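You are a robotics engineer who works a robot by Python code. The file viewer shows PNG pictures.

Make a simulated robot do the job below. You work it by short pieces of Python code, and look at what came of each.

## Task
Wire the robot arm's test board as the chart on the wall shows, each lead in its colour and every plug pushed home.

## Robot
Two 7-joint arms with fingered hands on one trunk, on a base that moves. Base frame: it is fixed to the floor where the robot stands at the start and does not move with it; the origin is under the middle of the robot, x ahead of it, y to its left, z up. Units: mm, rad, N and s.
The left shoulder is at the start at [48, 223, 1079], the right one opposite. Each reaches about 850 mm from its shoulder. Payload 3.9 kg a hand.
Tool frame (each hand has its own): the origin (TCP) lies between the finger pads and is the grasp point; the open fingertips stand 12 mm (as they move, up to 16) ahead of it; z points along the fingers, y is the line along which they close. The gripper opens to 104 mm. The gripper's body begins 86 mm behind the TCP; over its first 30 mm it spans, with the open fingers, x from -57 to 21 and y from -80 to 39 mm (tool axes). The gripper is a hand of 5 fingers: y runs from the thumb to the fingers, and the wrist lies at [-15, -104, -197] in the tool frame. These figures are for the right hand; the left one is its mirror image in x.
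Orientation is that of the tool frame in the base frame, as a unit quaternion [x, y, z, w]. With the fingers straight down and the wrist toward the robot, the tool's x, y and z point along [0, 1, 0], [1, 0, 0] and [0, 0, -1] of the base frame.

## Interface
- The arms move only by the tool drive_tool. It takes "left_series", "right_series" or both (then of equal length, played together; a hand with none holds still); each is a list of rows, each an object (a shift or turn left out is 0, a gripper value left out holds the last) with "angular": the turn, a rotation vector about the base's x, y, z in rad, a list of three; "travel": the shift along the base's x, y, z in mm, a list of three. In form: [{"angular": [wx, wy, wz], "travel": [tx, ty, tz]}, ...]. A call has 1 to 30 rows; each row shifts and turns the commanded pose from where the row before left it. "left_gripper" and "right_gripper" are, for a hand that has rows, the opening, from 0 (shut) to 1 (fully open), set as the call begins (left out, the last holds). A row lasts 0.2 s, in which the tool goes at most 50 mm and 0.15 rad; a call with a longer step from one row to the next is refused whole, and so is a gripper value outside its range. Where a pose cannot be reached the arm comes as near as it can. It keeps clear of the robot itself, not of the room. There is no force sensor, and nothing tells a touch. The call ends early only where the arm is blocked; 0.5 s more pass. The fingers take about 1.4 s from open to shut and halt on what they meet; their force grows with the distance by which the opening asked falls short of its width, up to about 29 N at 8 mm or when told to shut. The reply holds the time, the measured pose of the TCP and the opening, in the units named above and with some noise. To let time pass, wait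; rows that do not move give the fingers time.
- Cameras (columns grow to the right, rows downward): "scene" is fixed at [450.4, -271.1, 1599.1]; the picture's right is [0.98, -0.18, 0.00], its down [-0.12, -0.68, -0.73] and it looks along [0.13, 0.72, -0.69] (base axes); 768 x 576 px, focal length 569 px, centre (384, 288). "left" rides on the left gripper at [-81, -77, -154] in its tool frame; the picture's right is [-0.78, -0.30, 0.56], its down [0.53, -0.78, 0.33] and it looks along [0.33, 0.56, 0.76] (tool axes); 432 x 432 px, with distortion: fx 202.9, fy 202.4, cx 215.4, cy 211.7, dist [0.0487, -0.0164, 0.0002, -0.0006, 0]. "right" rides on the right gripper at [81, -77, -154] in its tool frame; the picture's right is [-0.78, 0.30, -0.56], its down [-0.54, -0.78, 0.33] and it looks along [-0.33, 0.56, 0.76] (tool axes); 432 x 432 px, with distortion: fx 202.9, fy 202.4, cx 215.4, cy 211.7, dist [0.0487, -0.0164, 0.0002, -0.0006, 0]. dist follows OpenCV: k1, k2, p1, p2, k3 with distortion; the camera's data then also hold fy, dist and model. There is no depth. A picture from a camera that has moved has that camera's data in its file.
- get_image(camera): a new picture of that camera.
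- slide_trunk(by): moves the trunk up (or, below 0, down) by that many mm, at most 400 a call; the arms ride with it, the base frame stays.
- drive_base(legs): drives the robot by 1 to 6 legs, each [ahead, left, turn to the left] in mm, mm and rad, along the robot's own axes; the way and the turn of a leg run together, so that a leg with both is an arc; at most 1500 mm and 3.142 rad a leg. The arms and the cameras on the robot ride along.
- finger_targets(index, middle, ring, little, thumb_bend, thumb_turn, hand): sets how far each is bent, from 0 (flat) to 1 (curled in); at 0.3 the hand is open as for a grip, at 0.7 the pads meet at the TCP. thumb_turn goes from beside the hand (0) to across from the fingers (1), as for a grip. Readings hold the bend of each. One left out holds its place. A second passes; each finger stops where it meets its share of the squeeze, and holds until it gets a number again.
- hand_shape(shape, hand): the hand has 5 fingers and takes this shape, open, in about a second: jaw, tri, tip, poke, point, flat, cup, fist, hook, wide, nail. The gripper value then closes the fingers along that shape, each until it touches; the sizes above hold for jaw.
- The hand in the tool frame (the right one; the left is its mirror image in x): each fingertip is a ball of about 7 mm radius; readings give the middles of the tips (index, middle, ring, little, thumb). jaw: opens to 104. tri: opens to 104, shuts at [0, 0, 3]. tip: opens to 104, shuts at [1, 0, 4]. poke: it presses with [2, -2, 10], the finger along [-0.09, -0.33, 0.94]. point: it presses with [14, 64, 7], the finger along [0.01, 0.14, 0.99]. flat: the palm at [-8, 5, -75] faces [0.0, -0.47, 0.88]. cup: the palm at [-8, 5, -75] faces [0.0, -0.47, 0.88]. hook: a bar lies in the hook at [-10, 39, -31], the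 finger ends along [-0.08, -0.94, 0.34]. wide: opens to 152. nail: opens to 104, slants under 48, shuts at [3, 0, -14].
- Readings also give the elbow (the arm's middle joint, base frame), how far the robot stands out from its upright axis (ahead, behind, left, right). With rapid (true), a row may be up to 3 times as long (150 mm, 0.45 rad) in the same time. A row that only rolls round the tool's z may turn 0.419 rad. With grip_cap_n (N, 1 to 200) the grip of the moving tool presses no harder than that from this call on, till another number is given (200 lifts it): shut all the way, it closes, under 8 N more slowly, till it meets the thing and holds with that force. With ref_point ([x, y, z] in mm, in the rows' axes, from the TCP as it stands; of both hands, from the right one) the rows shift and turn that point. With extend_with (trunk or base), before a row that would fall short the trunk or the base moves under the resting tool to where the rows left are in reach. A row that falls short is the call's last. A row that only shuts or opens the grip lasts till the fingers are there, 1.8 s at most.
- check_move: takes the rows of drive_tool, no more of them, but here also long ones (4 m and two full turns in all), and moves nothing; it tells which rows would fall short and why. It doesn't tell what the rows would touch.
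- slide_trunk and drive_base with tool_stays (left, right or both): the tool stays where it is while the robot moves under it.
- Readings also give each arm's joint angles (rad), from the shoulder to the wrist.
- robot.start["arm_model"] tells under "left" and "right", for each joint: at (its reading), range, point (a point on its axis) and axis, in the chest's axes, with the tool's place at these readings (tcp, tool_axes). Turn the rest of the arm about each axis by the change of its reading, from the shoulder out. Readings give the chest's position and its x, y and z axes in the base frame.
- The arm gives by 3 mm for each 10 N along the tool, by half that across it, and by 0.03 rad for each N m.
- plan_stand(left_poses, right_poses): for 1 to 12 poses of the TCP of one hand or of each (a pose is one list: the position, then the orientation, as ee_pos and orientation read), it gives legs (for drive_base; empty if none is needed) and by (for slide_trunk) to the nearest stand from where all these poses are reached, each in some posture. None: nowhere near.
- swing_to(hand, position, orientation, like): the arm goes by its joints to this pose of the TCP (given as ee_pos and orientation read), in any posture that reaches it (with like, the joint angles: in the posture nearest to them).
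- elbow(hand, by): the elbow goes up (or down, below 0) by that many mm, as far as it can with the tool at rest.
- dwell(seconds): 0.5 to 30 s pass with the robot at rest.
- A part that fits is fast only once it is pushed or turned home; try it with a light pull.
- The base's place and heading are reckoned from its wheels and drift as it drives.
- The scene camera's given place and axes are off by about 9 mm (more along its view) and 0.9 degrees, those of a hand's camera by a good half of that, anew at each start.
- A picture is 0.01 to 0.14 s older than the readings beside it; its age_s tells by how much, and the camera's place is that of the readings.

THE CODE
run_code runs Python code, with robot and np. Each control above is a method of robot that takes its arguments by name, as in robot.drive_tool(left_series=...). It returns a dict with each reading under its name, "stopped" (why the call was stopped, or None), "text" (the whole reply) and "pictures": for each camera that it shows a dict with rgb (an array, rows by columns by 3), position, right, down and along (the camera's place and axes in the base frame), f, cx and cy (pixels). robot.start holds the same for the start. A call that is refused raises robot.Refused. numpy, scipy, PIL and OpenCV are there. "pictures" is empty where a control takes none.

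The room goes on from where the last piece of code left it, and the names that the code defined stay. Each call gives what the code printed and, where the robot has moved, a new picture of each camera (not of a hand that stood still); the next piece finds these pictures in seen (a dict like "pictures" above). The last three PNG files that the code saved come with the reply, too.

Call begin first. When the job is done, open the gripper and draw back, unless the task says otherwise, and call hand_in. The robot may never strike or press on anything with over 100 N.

Request:
begin()

```text
The code runs in /workdir/runs/start0.
time: 0.0
left_ee_pos: [350.1, 408.5, 1169.5]
left_orientation: [0.707, 0.707, -0.001, 0.001]
left_width: 103.5
left_shape: jaw
left_bend: [0.3, 0.3, 0.3, 0.3, 0.3, 0.97]
left_fingertips: [[-6.0, 57.1, 2.9], [11.2, 58.9, 3.5], [27.8, 60.6, -0.7], [42.7, 56.5, -18.4], [0.2, -60.0, 1.1]]
left_joint angles: [0.421, 1.862, 0.518, 1.888, 1.874, -1.623, 0.45]
left_elbow: [33.6, 534.2, 1182.5]
right_ee_pos: [433.1, 57.1, 1076.7]
right_orientation: [0.707, 0.707, 0.0, -0.002]
right_width: 103.7
right_shape: jaw
right_bend: [0.3, 0.3, 0.3, 0.3, 0.3, 0.97]
right_fingertips: [[5.1, 58.2, 2.7], [-10.7, 59.6, 4.0], [-27.9, 59.0, 0.2], [-43.2, 57.1, -19.5], [0.0, -59.0, 2.4]]
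right_joint angles: [2.152, 0.166, -1.4, 1.765, -1.735, 1.74, -1.573]
right_elbow: [340.7, -257.4, 1224.6]
trunk travel left (down, up): [-200.0, 191.0]
robot x, y, heading: [-1.2, -2.7, -0.002]
stands out: [509.0, 415.0, 610.0, 311.0]
chest position: [9.1, 2.6, 1083.6]
chest axes: [[0.9913, -0.0003, -0.1319], [0.0, 1.0, -0.0021], [0.1319, 0.0021, 0.9913]]
at 0 s; pictures: scene, right, left
```

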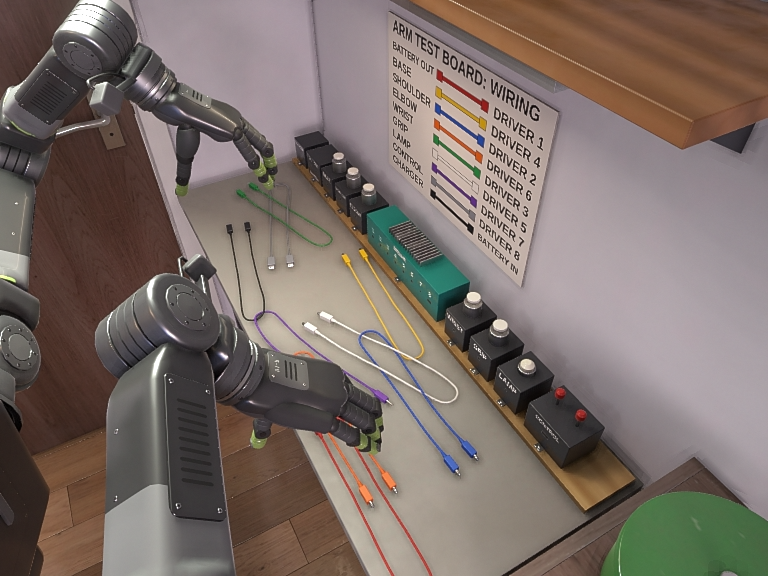

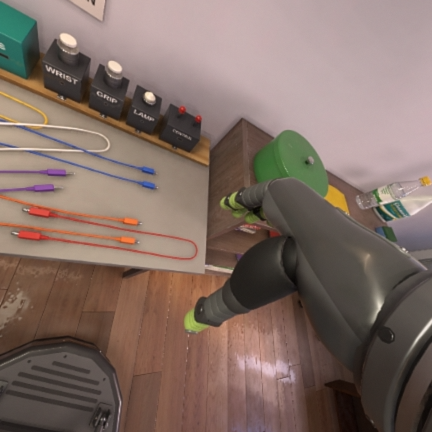

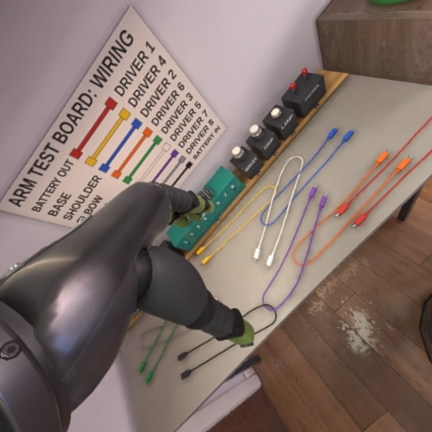

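```python
import numpy as np, cv2, json
from PIL import Image
s=robot.start
print([k for k in s])
print(s['arm_model'])
for c,p in s['pictures'].items():
    print(c,{k:(v if k!='rgb' else v.shape) for k,v in p.items()})
im=Image.fromarray(s['pictures']['scene']['rgb'])
im.crop((370,0,580,300)).resize((840,1200),Image.LANCZOS).save('chart.png')
im.crop((270,110,650,520)).resize((1140,1230),Image.LANCZOS).save('board.png')
Image.fromarray(s['pictures']['left']['rgb']).resize((1296,1296),Image.LANCZOS).save('l.png')
```

```text
['stopped', 'text', 'time', 'left_ee_pos', 'left_orientation', 'left_width', 'left_shape', 'left_bend', 'left_fingertips', 'left_joint angles', 'left_elbow', 'right_ee_pos', 'right_orientation', 'right_width', 'right_shape', 'right_bend', 'right_fingertips', 'right_joint angles', 'right_elbow', 'trunk travel left (down, up)', 'robot x, y, heading', 'stands out', 'chest position', 'chest axes', 'pictures', 'arm_model']
{'left': {'at': [0.4215, 1.86174, 0.51906, 1.88862, 1.87501, -1.62281, 0.44995], 'range': [[-1.15192, 2.96706], [-0.40143, 2.56563], [-2.56563, 2.56563], [0.03491, 2.51327], [-2.86234, 2.86234], [-2.00713, 2.00713], [-3.00197, 3.00197]], 'point': [[39.2, 151.3, 0.9], [39.2, 220.8, 1.0], [27.6, 314.9, 26.9], [12.5, 531.5, 103.2], [72.5, 506.7, 177.7], [196.8, 417.1, 314.8], [235.4, 417.2, 275.7]], 'axis': [[0.0003, -1.0, -0.0021], [0.9122, -0.0006, 0.4097], [0.1178, -0.9574, -0.2636], [0.7933, 0.2504, -0.555], [-0.6043, 0.4357, -0.6671], [-0.309, -0.8999, -0.3079], [-0.702, -0.0026, 0.7122]], 'slides': [False, False, False, False, False, False, False], 'tcp': [326.3, 402.7, 133.1], 'tool_axes': [[-0.0009, 1.0, 0.0028], [0.9912, 0.0005, 0.1321], [0.1321, 0.0029, -0.9912]]}, 'right': {'at': [2.15251, 0.16633, -1.39958, 1.764, -1.73556, 1.74079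, -1.57272], 'range': [[-1.15192, 2.96706], [-0.40143, 2.56563], [-2.56563, 2.56563], [0.03491, 2.51327], [-2.86234, 2.86234], [-2.00713, 2.00713], [-3.00197, 3.00197]], 'point': [[39.3, -155.8, 0.2], [39.3, -225.3, 0.1], [120.2, -241.7, 53.4], [310.0, -260.4, 182.4], [315.0, -164.6, 206.1], [291.0, 38.0, 231.9], [329.5, 38.1, 192.7]], 'axis': [[0.0003, -1.0, -0.0021], [0.5501, 0.0019, -0.8351], [0.8237, -0.1664, 0.5421], [-0.5655, -0.1699, 0.807], [-0.1168, 0.9852, 0.1256], [-0.7125, 0.005, -0.7016], [0.7016, 0.0022, -0.7125]], 'slides': [False, False, False, False, False, False, False], 'tcp': [420.4, 53.6, 50.1], 'tool_axes': [[0.0006, 1.0, 0.0037], [0.9913, -0.0011, 0.1315], [0.1315, 0.0036, -0.9913]]}}
scene {'position': array([ 450.4, -271.1, 1599.1]), 'right': array([ 0.9842, -0.1773,  0.    ]), 'down': array([-0.1217, -0.6755, -0.7273]), 'along': array([ 0.1289,  0.7158, -0.6863]), 'f': 568.9, 'cx': 384.0, 'cy': 288.0, 'age_s': 0.053, 'rgb': (576, 768, 3)}
right {'position': array([ 355.3,  139.1, 1230.9]), 'right': array([ 0.2944, -0.7782,  0.5548]), 'down': array([-0.7782, -0.5322, -0.3336]), 'along': array([ 0.5549, -0.3335, -0.7621]), 'f': 202.9, 'cx': 215.4, 'cy': 211.7, 'fy': 202.4, 'dist': array([ 0.0487, -0.0164,  0.0002, -0.0006,  0.    ]), 'model': 'radial', 'age_s': 0.029, 'rgb': (432, 432, 3)}
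left {'position': array([ 274.4,  325.8, 1324.3]), 'right': array([-0.2952, -0.7765, -0.5567]), 'down': array([-0.777 ,  0.5342, -0.3332]), 'along': array([ 0.5561,  0.3342, -0.761 ]), 'f': 202.9, 'cx': 215.4, 'cy': 211.7, 'fy': 202.4, 'dist': array([ 0.0487, -0.0164,  0.0002, -0.0006,  0.    ]), 'model': 'radial', 'age_s': 0.017, 'rgb': (432, 432, 3)}
at 0 s; pictures: chart.png, board.png, l.png
```

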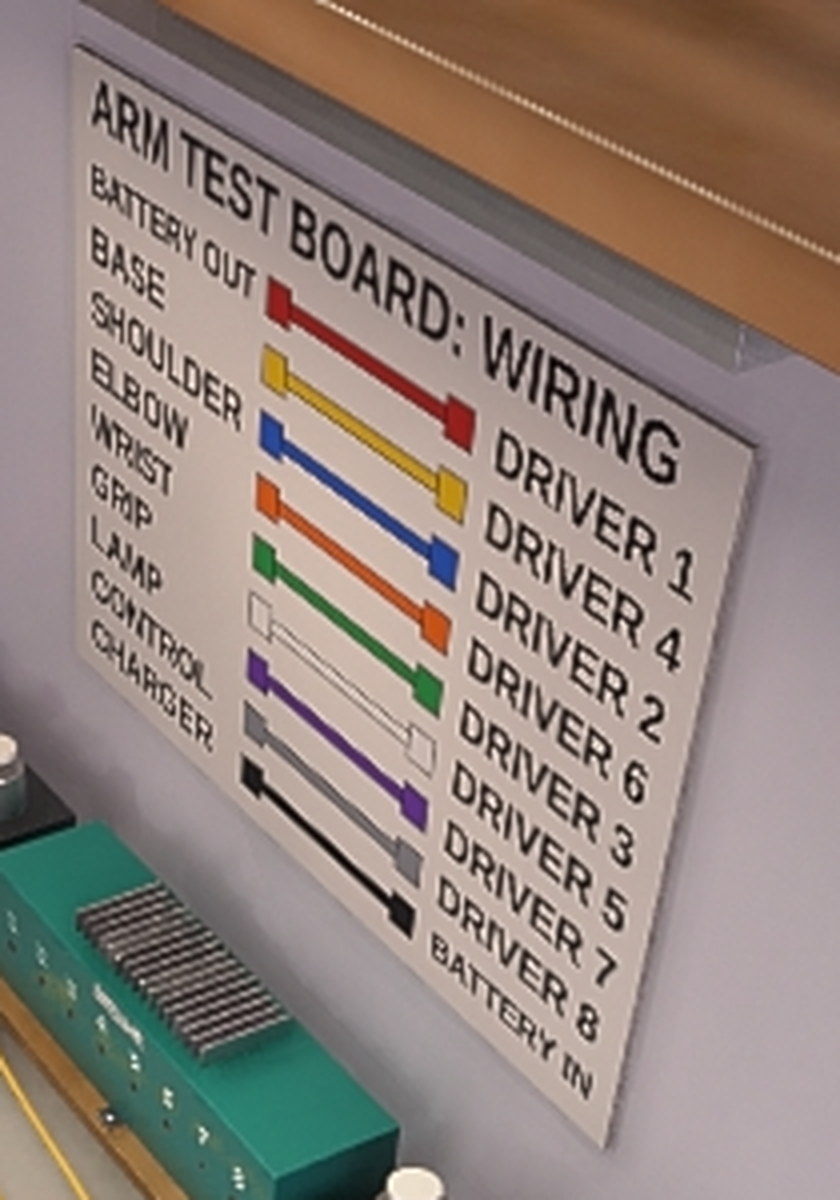

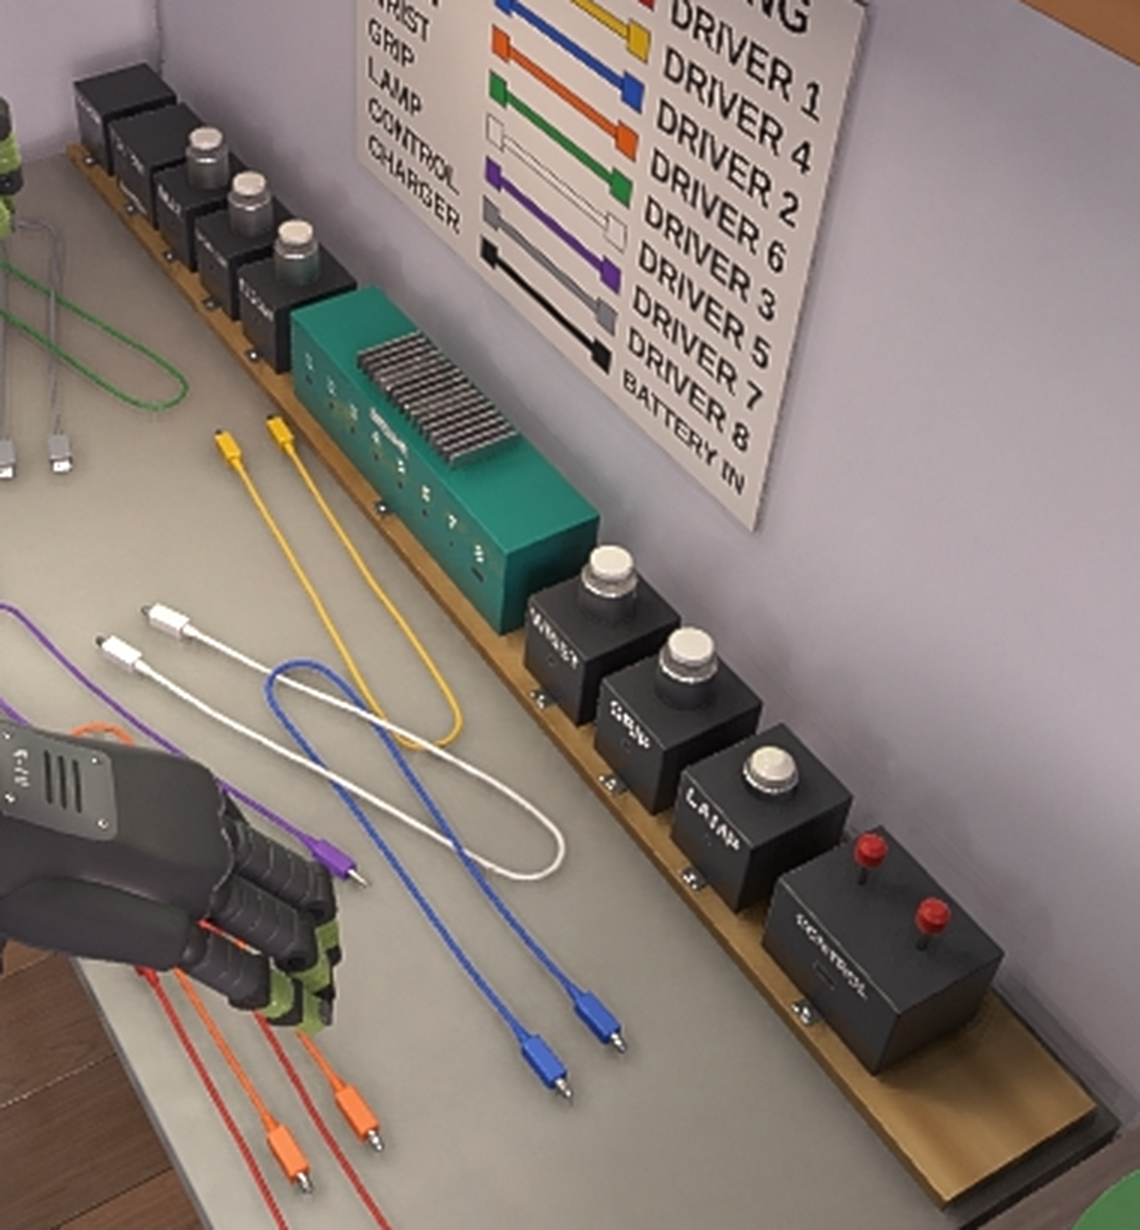

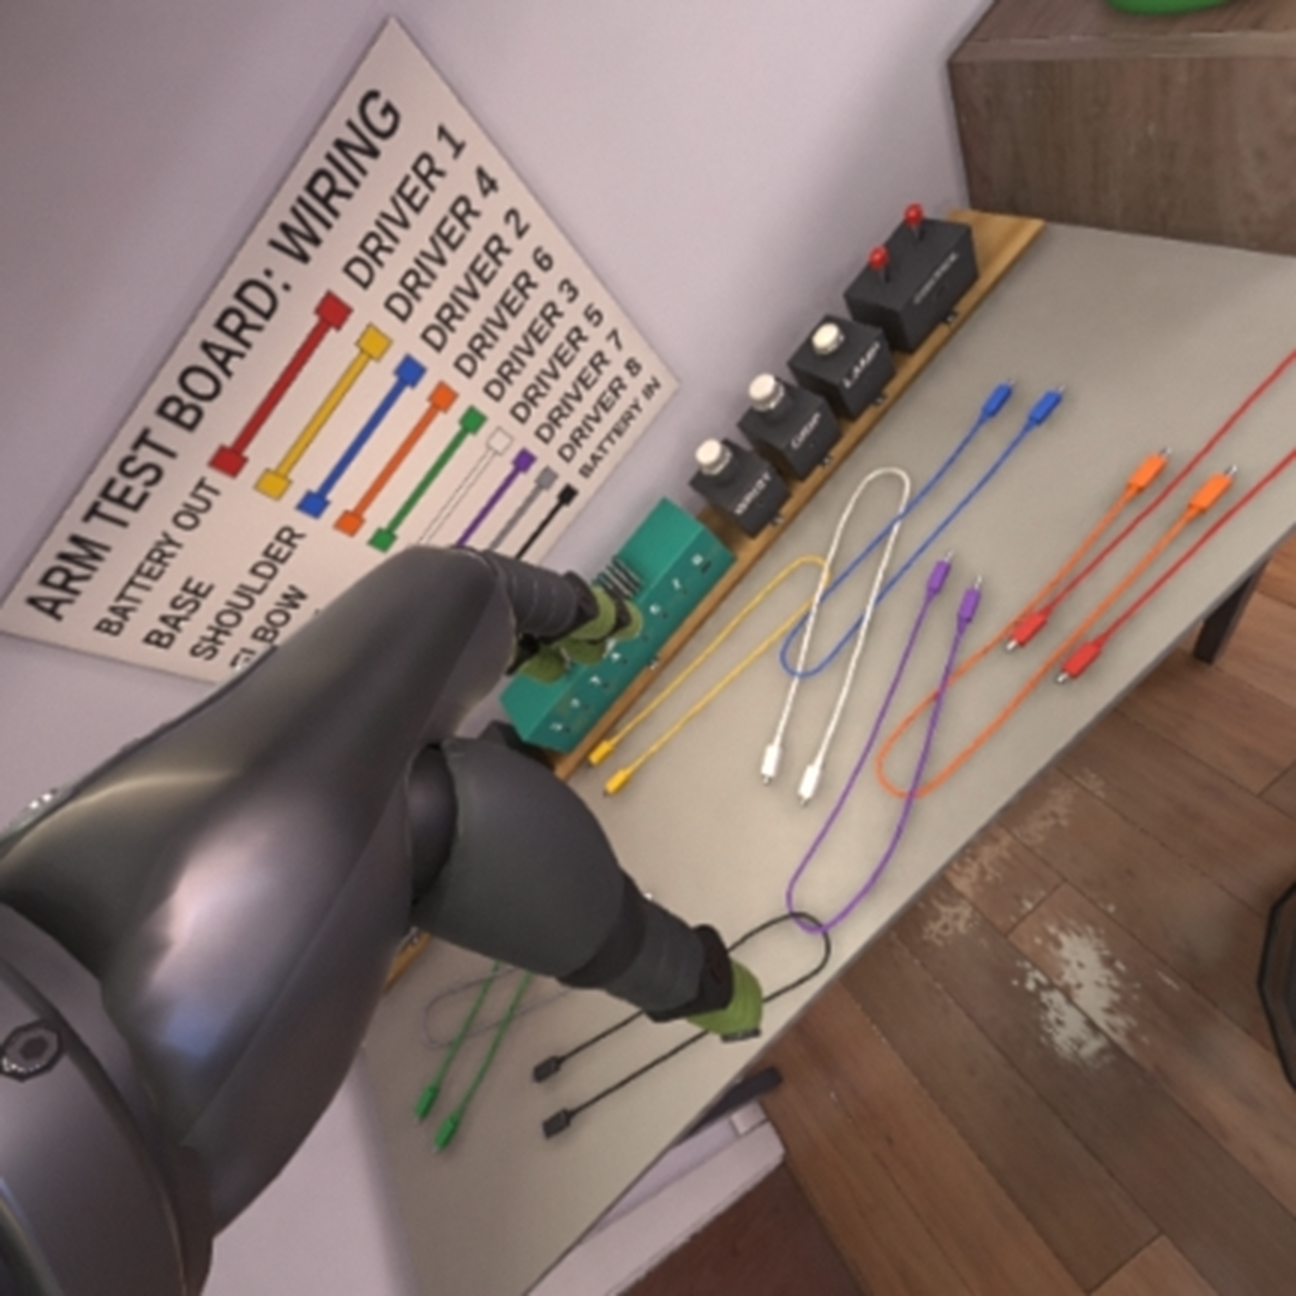

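```python
src = r'''
import numpy as np, cv2, pickle, time
from PIL import Image, ImageDraw
from scipy.spatial.transform import Rotation as Rot
from scipy.optimize import least_squares
np.set_printoptions(precision=3,suppress=True,linewidth=160)
def camR(p): return np.array([p['right'],p['down'],p['along']],float)
def Kd(p):
    K=np.array([[p['f'],0,p['cx']],[0,p.get('fy',p['f']),p['cy']],[0,0,1.]])
    d=np.array(p.get('dist',np.zeros(5)),float)
    return K,d
def ray(p,uv):
    K,d=Kd(p)
    n=cv2.undistortPointsIter(np.array(uv,float).reshape(-1,1,2),K,d,None,None,(3,50,1e-9)).reshape(2)
    v=camR(p).T@np.array([n[0],n[1],1.]); return np.array(p['position'],float),v/np.linalg.norm(v)
def proj(p,X):
    X=np.array(X,float); sh=X.shape[:-1]
    c=(X.reshape(-1,3)-p['position'])@camR(p).T
    K,d=Kd(p)
    x=c[:,0]/c[:,2]; y=c[:,1]/c[:,2]; r2=x*x+y*y
    k=1+d[0]*r2+d[1]*r2*r2
    xd=x*k+2*d[2]*x*y+d[3]*(r2+2*x*x); yd=y*k+d[2]*(r2+2*y*y)+2*d[3]*x*y
    return np.stack([K[0,0]*xd+K[0,2],K[1,1]*yd+K[1,2]],-1).reshape(sh+(2,))
def onplane(p,uv,ax,val):
    o,v=ray(p,uv); return o+v*(val-o[ax])/v[ax]
def tri(obs):
    A=np.zeros((3,3));b=np.zeros(3)
    for p,uv in obs:
        o,v=ray(p,uv); M=np.eye(3)-np.outer(v,v); A+=M;b+=M@o
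    X=np.linalg.solve(A,b)
    return X,[float(np.round(np.linalg.norm(proj(p,X)-uv),1)) for p,uv in obs]
'''
open('h0.py','w').write(src); exec(src)
P=robot.start['pictures']
S,L,R=P['scene'],P['left'],P['right']
pts={'blue1':[(S,(469,448)),(L,(332.5,133.5)),(R,(148,170.5))],
'blue2':[(S,(451,463)),(L,(348.5,136)),(R,(149,185))],
'or1':[(S,(389,481)),(L,(382,157.5)),(R,(131,221))],
'or2':[(S,(366,494)),(L,(403.5,164)),(R,(128,240))],
'wristknob':[(S,(473.5,298)),(L,(236,151)),(R,(68,40))],
'gripknob':[(S,(499.5,326)),(L,(254,129.5)),(R,(114,67))],
'red1':[(S,(560,393)),(L,(292.5,86)),(R,(182,109))],
'red2':[(S,(581,415)),(L,(304.5,71.5)),(R,(198,118.5))],
'y1':[(S,(346,259)),(L,(205.5,260))],
'bl1':[(S,(229,229)),(L,(185,374))],
'gr1':[(S,(241,193)),(L,(149,377))],
'chartBR':[(S,(521,286)),(L,(226.5,128.5)),(R,(102,21))],
'chartTR':[(S,(559,112)),(L,(130.5,5))],
'chartTL':[(S,(389,11)),(L,(0,211))],
}
for k,o in pts.items(): print(k,*tri(o))
```

```text
blue1 [652.743 159.345 812.275] [8.8, 3.2, 2.9]
blue2 [618.817 139.946 813.056] [8.7, 3.6, 2.9]
or1 [521.971 129.509 813.63 ] [8.0, 3.9, 3.0]
or2 [484.661 114.93  815.647] [8.5, 4.5, 3.2]
wristknob [721.926 384.021 908.156] [5.9, 2.0, 4.4]
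gripknob [743.427 312.003 909.54 ] [6.5, 2.1, 3.8]
red1 [788.706 172.12  904.072] [7.7, 2.5, 2.7]
red2 [802.24  130.598 904.025] [8.3, 2.5, 2.6]
y1 [528.929 651.524 804.788] [4.0, 2.7]
bl1 [277.006 817.991 796.059] [3.9, 3.6]
gr1 [302.501 976.308 784.148] [3.9, 3.2]
chartBR [799.603 373.253 930.622] [7.2, 2.3, 4.8]
chartTR [ 797.465  371.315 1253.41 ] [3.6, 3.4]
chartTL [ 660.03   833.592 1243.254] [2.3, 2.8]
at 0 s; pictures: none, as the robot has not moved
```

```python
for k,uv in dict(fe1=(178,192),fe2=(368,575),fe3=(300,440),br=(641,486),rt=(540,555),bl=(318,152),bd1=(586,511),bd2=(634,478),bd3=(292,160)).items():
    print(k,onplane(S,uv,2,805))
for k,uv in dict(fe1=(176,430),fe2=(431,172),c=(349,75)).items(): print('L',k,onplane(L,uv,2,805))
for k,uv in dict(fe1=(0,254),fe2=(204,273),c=(209,166)).items(): print('R',k,onplane(R,uv,2,805))
rs=[]
for i in range(8):
    r=robot.dwell(seconds=0.5); rs.append(r)
    print(r['time'],r['right_ee_pos'],r['right_orientation'],r['right_joint angles'],r['chest position'],r['robot x, y, heading'])
print(r['text'])
for i in range(3):
    g=robot.get_image(camera='right'); print(g.keys()); p=g['pictures']['right']; print(p['position'],p['right'],p['along'])
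print(g['text'])
print([m for m in dir(robot) if not m.startswith('_')])
```

```text
fe1 [158.804 988.577 805.   ]
fe2 [480.427  15.419 805.   ]
fe3 [406.272 235.23  805.   ]
br [899.385  67.531 805.   ]
rt [714.417  -0.524 805.   ]
bl [ 518.295 1120.271  805.   ]
bd1 [802.457  46.135 805.   ]
bd2 [895.44  81.24 805.  ]
bd3 [ 446.027 1090.924  805.   ]
L fe1 [171.74  861.672 805.   ]
L fe2 [437.778  94.078 805.   ]
L c [781.304  28.658 805.   ]
R fe1 [384.578 247.82  805.   ]
R fe2 [500.113 -75.577 805.   ]
R c [791.203  24.73  805.   ]
0.5 [432.7, 57.5, 1076.7] [0.707, 0.707, 0.0, -0.001] [2.154, 0.164, -1.4, 1.763, -1.735, 1.742, -1.573] [9.1, 2.7, 1083.6] [-1.2, -2.7, -0.002]
1.0 [432.6, 57.5, 1076.8] [0.707, 0.707, 0.0, -0.001] [2.154, 0.164, -1.4, 1.763, -1.735, 1.742, -1.573] [9.1, 2.6, 1083.6] [-1.2, -2.7, -0.002]
1.5 [432.6, 57.4, 1076.8] [0.707, 0.707, 0.0, -0.001] [2.154, 0.164, -1.4, 1.763, -1.735, 1.742, -1.573] [9.1, 2.6, 1083.6] [-1.2, -2.7, -0.002]
2.0 [432.6, 57.4, 1076.8] [0.707, 0.707, 0.0, -0.001] [2.154, 0.164, -1.4, 1.763, -1.735, 1.742, -1.573] [9.1, 2.6, 1083.6] [-1.2, -2.7, -0.002]
2.5 [432.6, 57.4, 1076.8] [0.707, 0.707, 0.0, -0.001] [2.154, 0.164, -1.4, 1.763, -1.735, 1.742, -1.573] [9.1, 2.6, 1083.6] [-1.2, -2.7, -0.002]
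3.1 [432.6, 57.4, 1076.8] [0.707, 0.707, 0.0, -0.001] [2.154, 0.164, -1.4, 1.763, -1.735, 1.742, -1.573] [9.1, 2.6, 1083.6] [-1.2, -2.7, -0.002]
3.6 [432.6, 57.4, 1076.8] [0.707, 0.707, 0.0, -0.001] [2.154, 0.164, -1.4, 1.763, -1.735, 1.742, -1.573] [9.1, 2.6, 1083.6] [-1.2, -2.7, -0.002]
4.1 [432.6, 57.4, 1076.8] [0.707, 0.707, 0.0, -0.001] [2.154, 0.164, -1.4, 1.763, -1.735, 1.742, -1.573] [9.1, 2.6, 1083.6] [-1.2, -2.7, -0.002]
time: 4.1
left_ee_pos: [350.0, 408.2, 1169.9]
left_orientation: [0.707, 0.707, -0.001, 0.0]
left_width: 103.5
left_shape: jaw
left_bend: [0.3, 0.3, 0.3, 0.3, 0.3, 0.97]
left_fingertips: [[-6.0, 57.1, 2.9], [11.2, 58.9, 3.5], [27.8, 60.6, -0.7], [42.7, 56.5, -18.4], [0.2, -60.0, 1.1]]
left_joint angles: [0.421, 1.864, 0.52, 1.887, 1.878, -1.623, 0.45]
left_elbow: [33.6, 535.0, 1183.9]
right_ee_pos: [432.6, 57.4, 1076.8]
right_orientation: [0.707, 0.707, 0.0, -0.001]
right_width: 103.7
right_shape: jaw
right_bend: [0.3, 0.3, 0.3, 0.3, 0.3, 0.97]
right_fingertips: [[5.1, 58.2, 2.7], [-10.7, 59.6, 4.0], [-27.9, 59.0, 0.2], [-43.2, 57.1, -19.5], [0.0, -59.0, 2.4]]
right_joint angles: [2.154, 0.164, -1.4, 1.763, -1.735, 1.742, -1.573]
right_elbow: [338.2, -257.6, 1222.2]
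trunk travel left (down, up): [-200.0, 191.0]
robot x, y, heading: [-1.2, -2.7, -0.002]
stands out: [509.0, 415.0, 609.0, 310.0]
chest position: [9.1, 2.6, 1083.6]
chest axes: [[0.9913, -0.0003, -0.1319], [0.0, 1.0, -0.0021], [0.1319, 0.0021, 0.9913]]
dict_keys(['stopped', 'text', 'taken', 'pictures'])
[ 354.9  139.5 1230.9] [ 0.295 -0.778  0.555] [ 0.554 -0.334 -0.762]
dict_keys(['stopped', 'text', 'taken', 'pictures'])
[ 354.9  139.5 1230.9] [ 0.295 -0.778  0.555] [ 0.554 -0.334 -0.762]
dict_keys(['stopped', 'text', 'taken', 'pictures'])
[ 354.9  139.5 1230.9] [ 0.295 -0.778  0.555] [ 0.554 -0.334 -0.762]
taken
['Refused', 'start']
at 4 s; pictures: scene
```

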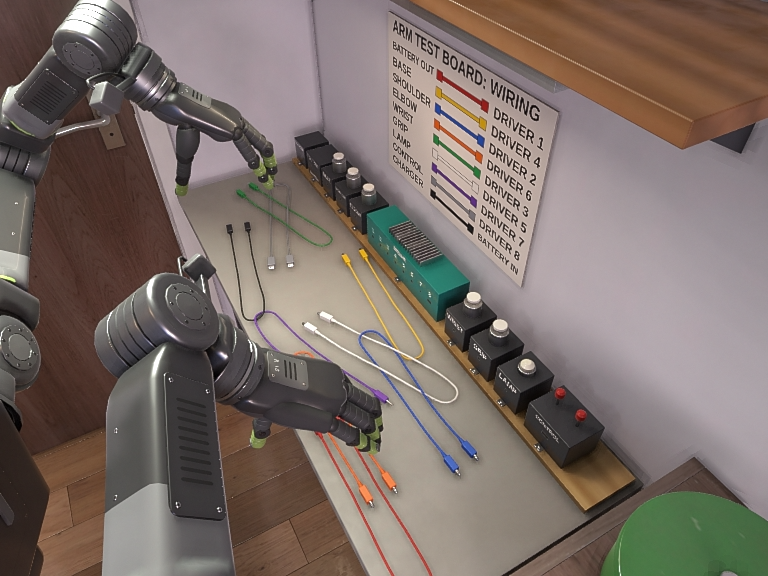

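```python
src = r'''
AM=robot.start['arm_model']
def fk_chest(h,q,full=False):
    m=AM[h]; Rm=np.eye(3); t=np.zeros(3); pts=[]; axs=[]
    for i in range(7):
        a=np.array(m['axis'][i]); a=a/np.linalg.norm(a); p=np.array(m['point'][i])
        pts.append(Rm@p+t); axs.append(Rm@a)
        Ri=Rot.from_rotvec(a*(q[i]-m['at'][i])).as_matrix()
        t=Rm@(p-Ri@p)+t; Rm=Rm@Ri
    pos=Rm@np.array(m['tcp'])+t; Rt=Rm@np.array(m['tool_axes']).T
    return (pos,Rt,np.array(pts),np.array(axs)) if full else (pos,Rt)
def chest(r): return np.array(r['chest position']),np.array(r['chest axes']).T
def fk(h,q,ch,full=False):
    o=fk_chest(h,q,True); cp,cR=ch
    return (cR@o[0]+cp,cR@o[1],o[2]@cR.T+cp,o[3]@cR.T) if full else (cR@o[0]+cp,cR@o[1])
def ik(h,pos,Rt,ch,q0,iters=60,margin=0.05):
    rg=np.array(AM[h]['range']); q=np.array(q0,float)
    for it in range(iters):
        p,Rm,pts,axs=fk(h,q,ch,True)
        e=np.r_[(pos-p)/200,Rot.from_matrix(Rt@Rm.T).as_rotvec()]
        if np.linalg.norm(e)<1e-3: break
        J=np.vstack([np.cross(axs,p-pts).T/200,axs.T])
        act=np.ones(7,bool)
        for k in range(3):
            Ja=J*act
            dq=Ja.T@np.linalg.solve(Ja@Ja.T+1e-3*np.eye(6),e)
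            bad=((q<=rg[:,0]+margin+1e-6)&(dq<0))|((q>=rg[:,1]-margin-1e-6)&(dq>0))
            if not bad.any(): break
            act&=~bad
        s=np.abs(dq).max()
        if s>0.4: dq*=0.4/s
        q=np.clip(q+dq,rg[:,0]+margin,rg[:,1]-margin)
    return q,float(np.linalg.norm(e))
def Rz(a): return Rot.from_rotvec([0,0,a]).as_matrix()
def quat(Rm): return [float(v) for v in Rot.from_matrix(Rm).as_quat()]
def graspR(h,yaw,tilt):
    # plug direction d (yaw), little finger side ahead, z leaning toward d by tilt
    d=np.array([np.cos(yaw),np.sin(yaw),0]); up=np.array([0,0,1.])
    z=-up*np.cos(tilt)+d*np.sin(tilt); f=d*np.cos(tilt)+up*np.sin(tilt)
    x=-f if h=='right' else f
    return np.array([x,np.cross(z,x),z]).T
'''
open('h1.py','w').write(src); exec(src)
ch=chest(r)
for h in ('left','right'):
    p,Rm,pts,axs=fk(h,r[h+'_joint angles'],ch,True); print(p,r[h+'_ee_pos'],quat(Rm)); print(pts)
rng=np.random.default_rng(0)
def sols(h,pos,Rt,ch,n=25):
    rg=np.array(AM[h]['range']); out=[]
    for i in range(n):
        q,e=ik(h,np.array(pos,float),Rt,ch,rng.uniform(rg[:,0],rg[:,1]))
        if e<2e-3: out.append(q)
    return out
for tilt in (0,0.5):
  for pos in ([620,-300,835],[620,0,835],[620,200,835],[550,300,835]):
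    ss=sols('right',pos,graspR('right',0,tilt),ch)
    print(tilt,pos,len(ss))
    for q in ss[:4]: print('   ',q,fk('right',q,ch,True)[2][3])
```

```text
[ 349.836  405.14  1172.339] [350.0, 408.2, 1169.9] [0.7070020125399039, 0.7072114942495208, -0.00021134990579749322, -0.00010953128700551178]
[[  48.078  153.89  1079.004]
 [  48.091  223.39  1078.957]
 [  39.961  317.484 1106.172]
 [  34.941  534.073 1183.829]
 [ 104.229  509.44  1249.848]
 [ 245.563  420.165 1369.565]
 [ 278.641  420.124 1325.692]]
[ 432.064   56.62  1077.91 ] [432.6, 57.4, 1076.8] [0.7072791683453058, 0.7069342632295115, -0.0001193531104205135, 0.0003335442328773192]
[[  48.084 -153.211 1078.942]
 [  48.071 -222.712 1078.989]
 [ 135.269 -238.798 1121.335]
 [ 340.321 -256.748 1224.534]
 [ 348.275 -160.87  1247.088]
 [ 327.641   41.796 1275.188]
 [ 360.666   41.729 1231.274]]
0 [620, -300, 835] 9
    [ 1.852  0.143  2.51   0.567 -1.938 -1.584 -2.134] [ 369.469 -281.308 1111.132]
    [ 1.848  0.138  2.488  0.567 -1.915 -1.59  -2.136] [ 369.794 -280.041 1110.153]
    [ 1.378  0.448 -0.529  0.567 -1.835  1.772  1.57 ] [ 337.669 -355.518  999.786]
    [ 1.452  0.523 -0.925  0.568  1.666 -1.664 -1.561] [ 333.831 -372.546 1018.45 ]
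0 [620, 0, 835] 6
    [ 1.257 -0.262  0.134  0.755 -2.732  1.75   1.839] [ 342.839 -140.319  960.228]
    [ 1.348  0.039 -0.722  0.754 -1.864  1.494  2.065] [ 360.908 -222.377  979.428]
    [ 1.537  0.154 -1.333  0.756 -1.278  1.256  2.066] [ 371.187 -253.789 1029.973]
    [ 1.736  0.146 -1.888  0.755  2.433 -1.078 -1.202] [ 375.046 -251.518 1083.718]
0 [620, 200, 835] 0
0 [550, 300, 835] 0
0.5 [620, -300, 835] 14
    [-0.948  2.481  0.346  1.295  0.293  0.676  0.709] [ 288.742 -418.473 1186.244]
    [ 2.024  0.855 -2.353  1.295  2.812 -0.681 -2.036] [ 266.726 -460.585 1136.93 ]
    [ 1.688  0.964 -1.758  1.295  2.274 -0.823 -1.732] [ 250.893 -480.739 1072.41 ]
    [ 1.823  0.94  -1.982  1.295  2.445 -0.761 -1.82 ] [ 255.498 -476.558 1096.057]
0.5 [620, 0, 835] 6
    [ 1.859  0.37  -2.031  1.396 -1.247  0.414  2.279] [ 357.642 -324.351 1118.932]
    [ 1.78   0.4   -1.899  1.396 -1.388  0.498  2.328] [ 356.802 -332.912 1096.433]
    [ 1.066  0.203 -0.701  1.397 -2.179  1.249  2.123] [ 317.472 -276.026  899.08 ]
    [ 1.878  0.36  -2.063  1.397  1.934 -0.394 -0.879] [ 357.727 -321.769 1124.38 ]
0.5 [620, 200, 835] 9
    [ 1.673 -0.165 -1.78   0.871  1.65  -0.603 -0.693] [ 367.847 -149.715 1065.585]
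    [ 1.288 -0.245 -0.948  0.872  0.876 -1.001 -0.868] [ 340.173 -127.529  963.258]
    [ 1.175 -0.351 -0.637  0.871 -2.536  1.112  2.134] [318.519 -98.742 940.181]
    [ 1.869 -0.253 -2.221  0.87  -0.853  0.392  2.262] [ 358.998 -125.367 1119.067]
0.5 [550, 300, 835] 0
at 4 s; pictures: none, as the robot has not moved
```

```python
src = r'''
ST={}
def upd(r):
    for k,v in r.items():
        if k not in ('pictures','text'): ST[k]=v
    if r.get('stopped'): print('STOPPED:',r['stopped'])
    return r
def pose(h): return np.array(ST[h+'_ee_pos'],float),Rot.from_quat(ST[h+'_orientation']).as_matrix()
def rows_to(p0,R0,p1,R1,step=40,astep=0.12,nmin=1):
    dp=np.array(p1,float)-p0; w=Rot.from_matrix(R1@R0.T).as_rotvec()
    n=int(max(nmin,np.ceil(np.linalg.norm(dp)/step),np.ceil(np.linalg.norm(w)/astep)))
    return [{'travel':[float(v) for v in dp/n],'angular':[float(v) for v in w/n]} for i in range(n)]
def drive(h,rows,grip=None,**kw):
    for i in range(0,len(rows),30):
        a={h+'_series':rows[i:i+30]}
        if grip is not None and i==0: a[h+'_gripper']=float(grip)
        r=upd(robot.drive_tool(**a,**kw))
        if r['stopped']: break
    return r
def goto(h,p1,R1=None,step=40,astep=0.12,grip=None,**kw):
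    p0,R0=pose(h)
    if R1 is None: R1=R0
    r=drive(h,rows_to(p0,R0,p1,R1,step,astep),grip,**kw)
    return r
def perr(h,p1,R1):
    p,Rm=pose(h); return np.array(p1)-p,Rot.from_matrix(R1@Rm.T).as_rotvec()
def chk(h,p1,R1):
    p0,R0=pose(h); return robot.check_move(**{h+'_series':rows_to(p0,R0,p1,R1,4000,3)})['text']
def show(h): print(h,ST[h+'_ee_pos'],ST[h+'_orientation'],'q',ST[h+'_joint angles'],'elb',ST[h+'_elbow'],'w',ST[h+'_width'])
'''
open('h2.py','w').write(src); exec(src)
upd(r)
pl,Rl=np.array([400,170,1080.]),graspR('left',0.7,0.3)
pr,Rr=np.array([400,-170,1080.]),graspR('right',-0.7,0.3)
print(chk('right',pr,Rr))
r=goto('right',pr,Rr); show('right'); print(perr('right',pr,Rr)); print(r['pictures'].keys())
print(chk('left',pl,Rl))
r=goto('left',pl,Rl); show('left'); print(perr('left',pl,Rl))
print(r['text'])
```

```text
every row is in reach
right fingertips at the last pose, as now bent (base frame): [[433.0, -123.0, 1076.0], [447.0, -133.0, 1080.0], [458.0, -143.0, 1089.0], [463.0, -150.0, 1111.0], [362.0, -216.0, 1078.0]]
right [398.5, -172.1, 1080.1] [0.339, 0.928, -0.05, 0.143] q [2.072, 1.009, -1.222, 2.218, -1.503, 1.457, -2.826] elb [224.2, -491.0, 1149.7] w 103.8
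(array([ 1.5,  2.1, -0.1]), array([-0.   ,  0.006, -0.   ]))
dict_keys([])
every row is in reach
left fingertips at the last pose, as now bent (base frame): [[434.0, 123.0, 1075.0], [447.0, 132.0, 1079.0], [459.0, 141.0, 1088.0], [464.0, 149.0, 1111.0], [363.0, 216.0, 1078.0]]
left [400.6, 168.8, 1079.5] [0.929, 0.339, 0.139, -0.053] q [-0.106, 2.283, 0.773, 2.215, 1.972, -0.86, 0.166] elb [119.8, 460.6, 1287.8] w 103.6
(array([-0.6,  1.2,  0.5]), array([-0.002, -0.004, -0.   ]))
time: 8.1
left_ee_pos: [400.6, 168.8, 1079.5]
left_orientation: [0.929, 0.339, 0.139, -0.053]
left_width: 103.6
left_shape: jaw
left_bend: [0.3, 0.3, 0.3, 0.3, 0.3, 0.97]
left_fingertips: [[-6.0, 57.1, 2.9], [11.2, 58.9, 3.5], [27.8, 60.6, -0.7], [42.7, 56.5, -18.4], [0.2, -60.0, 1.1]]
left_joint angles: [-0.106, 2.283, 0.773, 2.215, 1.972, -0.86, 0.166]
left_elbow: [119.8, 460.6, 1287.8]
right_ee_pos: [401.2, -171.3, 1079.8]
right_orientation: [0.34, 0.928, -0.051, 0.142]
right_width: 103.8
right_shape: jaw
right_bend: [0.3, 0.3, 0.3, 0.3, 0.3, 0.97]
right_fingertips: [[5.1, 58.2, 2.7], [-10.7, 59.6, 4.0], [-27.9, 59.0, 0.2], [-43.2, 57.1, -19.5], [0.0, -59.0, 2.4]]
right_joint angles: [2.073, 1.004, -1.223, 2.217, -1.504, 1.461, -2.82]
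right_elbow: [224.6, -489.0, 1152.9]
left joints allow a turn about the tool's z of: [1.92, -1.396]
trunk travel left (down, up): [-200.0, 191.0]
robot x, y, heading: [-1.2, -2.7, -0.002]
stands out: [475.0, 416.0, 537.0, 560.0]
chest position: [10.3, -1.5, 1079.4]
chest axes: [[0.9909, 0.0001, -0.1347], [-0.0001, 1.0, 0.0006], [0.1347, -0.0006, 0.9909]]
at 8 s; pictures: scene, right, left
```

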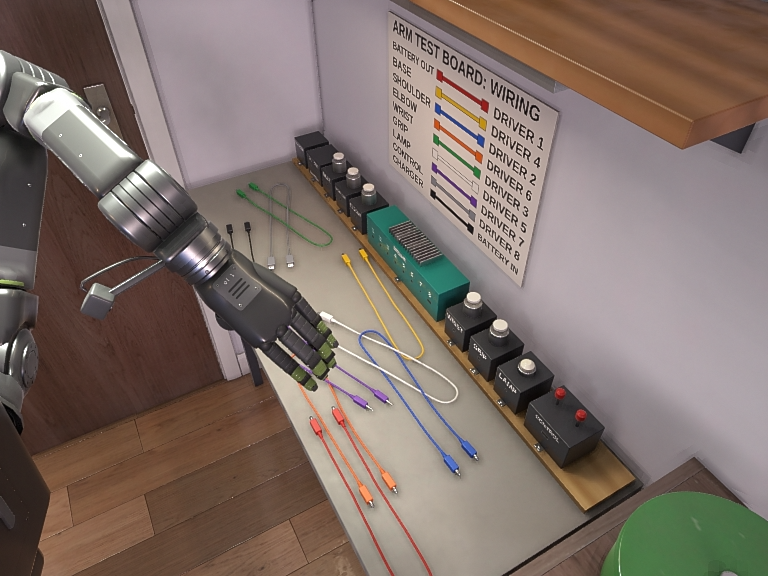

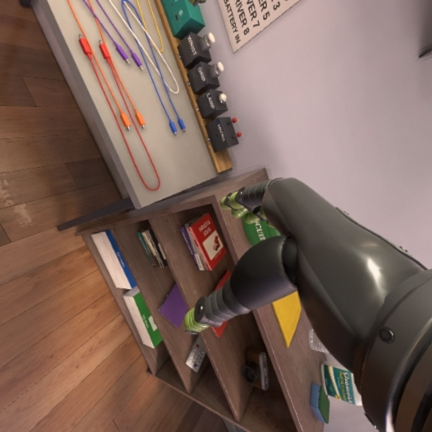

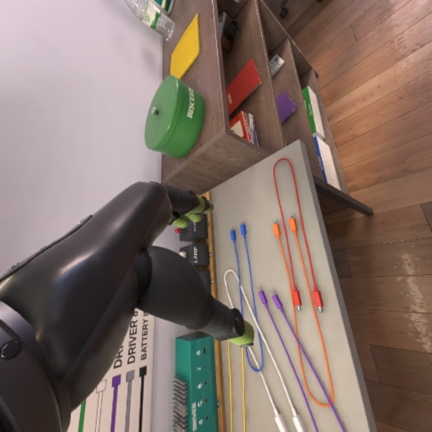

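```python
r=upd(robot.elbow(hand='left',by=-300)); show('left'); print(r['text'][:300])
r=upd(robot.elbow(hand='right',by=-150)); show('right'); print(ST['stands out'])
```

```text
left [399.5, 170.5, 1079.1] [0.929, 0.338, 0.141, -0.052] q [-1.122, 2.154, 1.998, 2.213, 1.63, -1.506, 0.319] elb [233.2, 484.5, 1142.1] w 103.6
time: 10.3
left_ee_pos: [399.5, 170.5, 1079.1]
left_orientation: [0.929, 0.338, 0.141, -0.052]
left_width: 103.6
left_shape: jaw
left_bend: [0.3, 0.3, 0.3, 0.3, 0.3, 0.97]
left_fingertips: [[-6.0, 57.1, 2.9], [11.2, 58.9, 3.5], [27.8, 60.6, -0.7], [42.7, 56.5, -18.4], [0.2, -60.0, 1.1]]
left_joint a
right [400.5, -169.3, 1079.4] [0.341, 0.928, -0.05, 0.143] q [1.52, 0.667, -0.489, 2.218, -1.726, 2.0, -2.84] elb [311.7, -418.6, 1041.2] w 103.8
[475.0, 416.0, 558.0, 494.0]
at 12 s; pictures: scene
```

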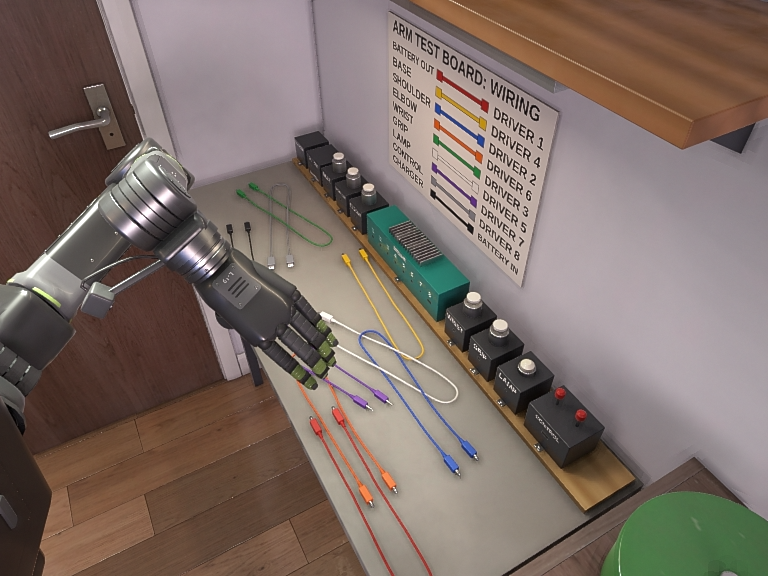

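```python
ch=chest(ST)
pl,Rl=np.array([400,200,1050.]),graspR('left',0.3,0.4)
pr,Rr=np.array([400,-200,1050.]),graspR('right',-0.3,0.4)
for h,p_,R_ in (('left',pl,Rl),('right',pr,Rr)):
    for q in sols(h,p_,R_,ch,40):
        if q[1]<1.6 and q[5]<0 and q[4]>0: print(h,q,fk(h,q,ch,True)[2][3])
```

```text
left [ 1.344  0.949 -0.44   2.239  1.621 -1.663 -0.232] [ 241.04   483.076 1021.996]
left [ 1.259  0.806 -0.286  2.239  1.556 -1.827 -0.229] [266.134 454.271 992.484]
left [ 1.257  0.802 -0.283  2.239  1.554 -1.831 -0.229] [266.749 453.451 991.797]
left [ 2.843  1.167 -2.235  2.239  1.991 -0.925 -0.411] [ 121.578  516.377 1200.449]
left [ 2.706  1.201 -2.073  2.24   1.946 -0.987 -0.379] [ 131.028  520.501 1183.811]
right [ 1.388  0.976 -0.501  2.24   1.634 -1.624 -0.225] [ 237.202 -490.234 1030.165]
right [ 1.485  1.055 -0.638  2.239  1.674 -1.524 -0.234] [ 220.986 -503.502 1051.294]
right [ 1.62   1.126 -0.812  2.239  1.715 -1.423 -0.246] [ 204.507 -513.872 1073.824]
right [ 1.231  0.687 -0.205  2.24   1.502 -1.954 -0.226] [ 286.113 -428.875  973.851]
right [ 1.241  0.719 -0.23   2.24   1.516 -1.919 -0.224] [ 281.316 -436.586  978.798]
right [ 1.231  0.684 -0.203  2.24   1.5   -1.957 -0.227] [ 286.574 -428.111  973.386]
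right [ 1.354  0.938 -0.449  2.24   1.616 -1.67  -0.223] [ 244.409 -483.312 1021.118]
at 12 s; pictures: none, as the robot has not moved
```

```python
like=[1.35,0.94,-0.45,2.24,1.62,-1.66,-0.23]
pl=np.array([400,200,1080.]); pr=np.array([400,-200,1080.])
for h,p_,R_ in (('left',pl,Rl),('right',pr,Rr)):
    try:
        r=upd(robot.swing_to(hand=h,position=list(map(float,p_)),orientation=quat(R_),like=like)); show(h)
    except robot.Refused as e: print('refused',e)
print(ST['stands out'],ST['time'])
```

```text
left [400.3, 201.8, 1079.9] [0.969, 0.149, 0.194, -0.029] q [1.712, 1.094, -0.824, 2.178, 1.766, -1.477, -0.241] elb [212.5, 509.0, 1093.8] w 103.6
right [399.8, -199.8, 1080.5] [0.146, 0.969, -0.028, 0.196] q [1.749, 1.112, -0.869, 2.176, 1.784, -1.449, -0.257] elb [205.0, -509.8, 1094.1] w 103.8
[457.0, 416.0, 585.0, 586.0] 24.9
at 25 s; pictures: scene, right, left
```

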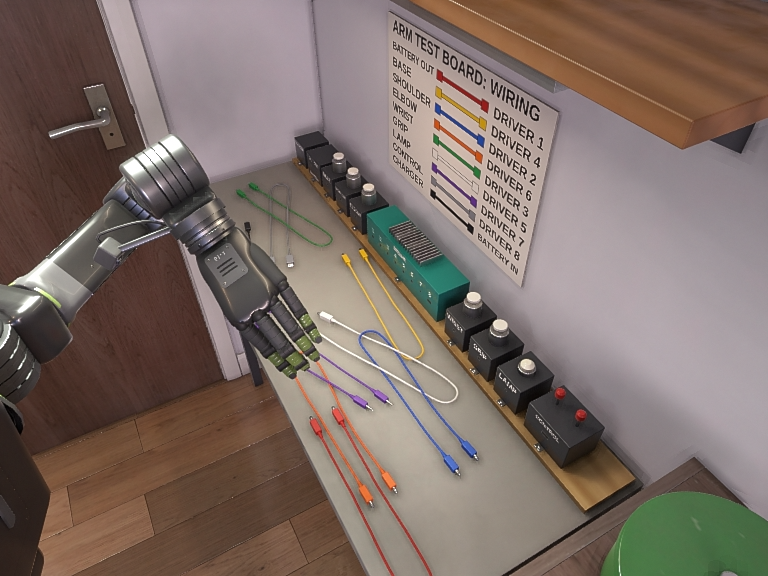

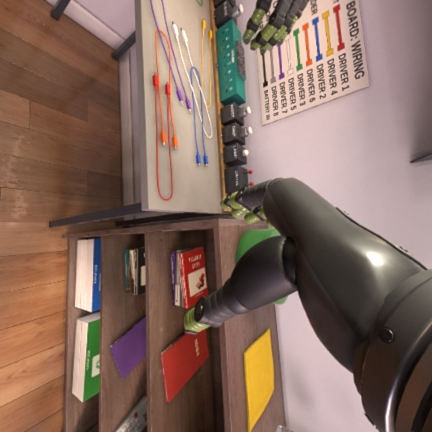

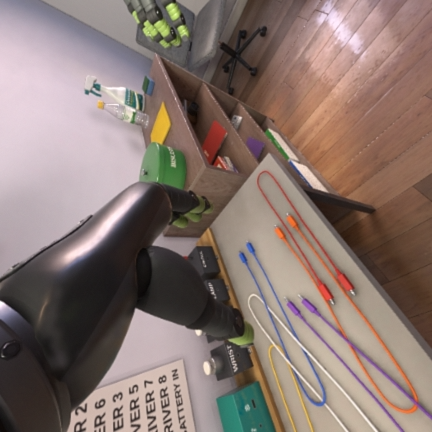

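```python
r=upd(robot.drive_base(legs=[[0,0,0.32],[150,190,0]])); print(r['text'])
r=upd(robot.hand_shape(shape='nail',hand='right')); r=upd(robot.hand_shape(shape='nail',hand='left'))
for h in ('left','right'): print(ST[h+'_fingertips'],ST[h+'_bend'],ST[h+'_width'])
```

```text
time: 28.2
left_ee_pos: [397.0, 546.5, 1080.7]
left_orientation: [0.932, 0.304, 0.187, -0.061]
left_width: 103.6
left_shape: jaw
left_bend: [0.3, 0.3, 0.3, 0.3, 0.3, 0.97]
left_fingertips: [[-6.0, 57.1, 2.9], [11.2, 58.9, 3.5], [27.8, 60.6, -0.7], [42.7, 56.5, -18.4], [0.2, -60.0, 1.1]]
left_joint angles: [1.73, 1.1, -0.845, 2.176, 1.773, -1.468, -0.243]
left_elbow: [118.4, 777.6, 1093.3]
right_ee_pos: [527.2, 167.7, 1079.0]
right_orientation: [-0.015, 0.98, 0.004, 0.197]
right_width: 103.8
right_shape: jaw
right_bend: [0.3, 0.3, 0.3, 0.3, 0.3, 0.97]
right_fingertips: [[5.1, 58.2, 2.7], [-10.7, 59.6, 4.0], [-27.9, 59.0, 0.2], [-43.2, 57.1, -19.5], [0.0, -59.0, 2.4]]
right_joint angles: [1.749, 1.11, -0.871, 2.176, 1.784, -1.449, -0.255]
right_elbow: [442.3, -190.4, 1095.5]
trunk travel left (down, up): [-198.0, 193.0]
robot x, y, heading: [82.7, 228.0, 0.331]
stands out: [458.0, 416.0, 586.0, 585.0]
chest position: [92.0, 232.2, 1081.0]
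chest axes: [[0.9383, 0.3181, -0.1354], [-0.3211, 0.947, -0.0006], [0.128, 0.0441, 0.9908]]
[[-0.4, 57.7, 1.6], [9.3, -3.7, -45.9], [24.4, -6.9, -53.0], [37.2, -9.3, -57.5], [0.2, -60.0, 1.1]] [0.31, 0.92, 0.94, 0.93, 0.3, 0.97] 97.9
[[-0.5, 58.6, 2.0], [-8.5, -4.3, -47.6], [-24.6, -7.9, -55.5], [-36.2, -7.7, -62.5], [0.2, -60.6, 1.9]] [0.31, 0.93, 0.95, 0.96, 0.3, 0.97] 97.7
at 30 s; pictures: scene, right, left
```

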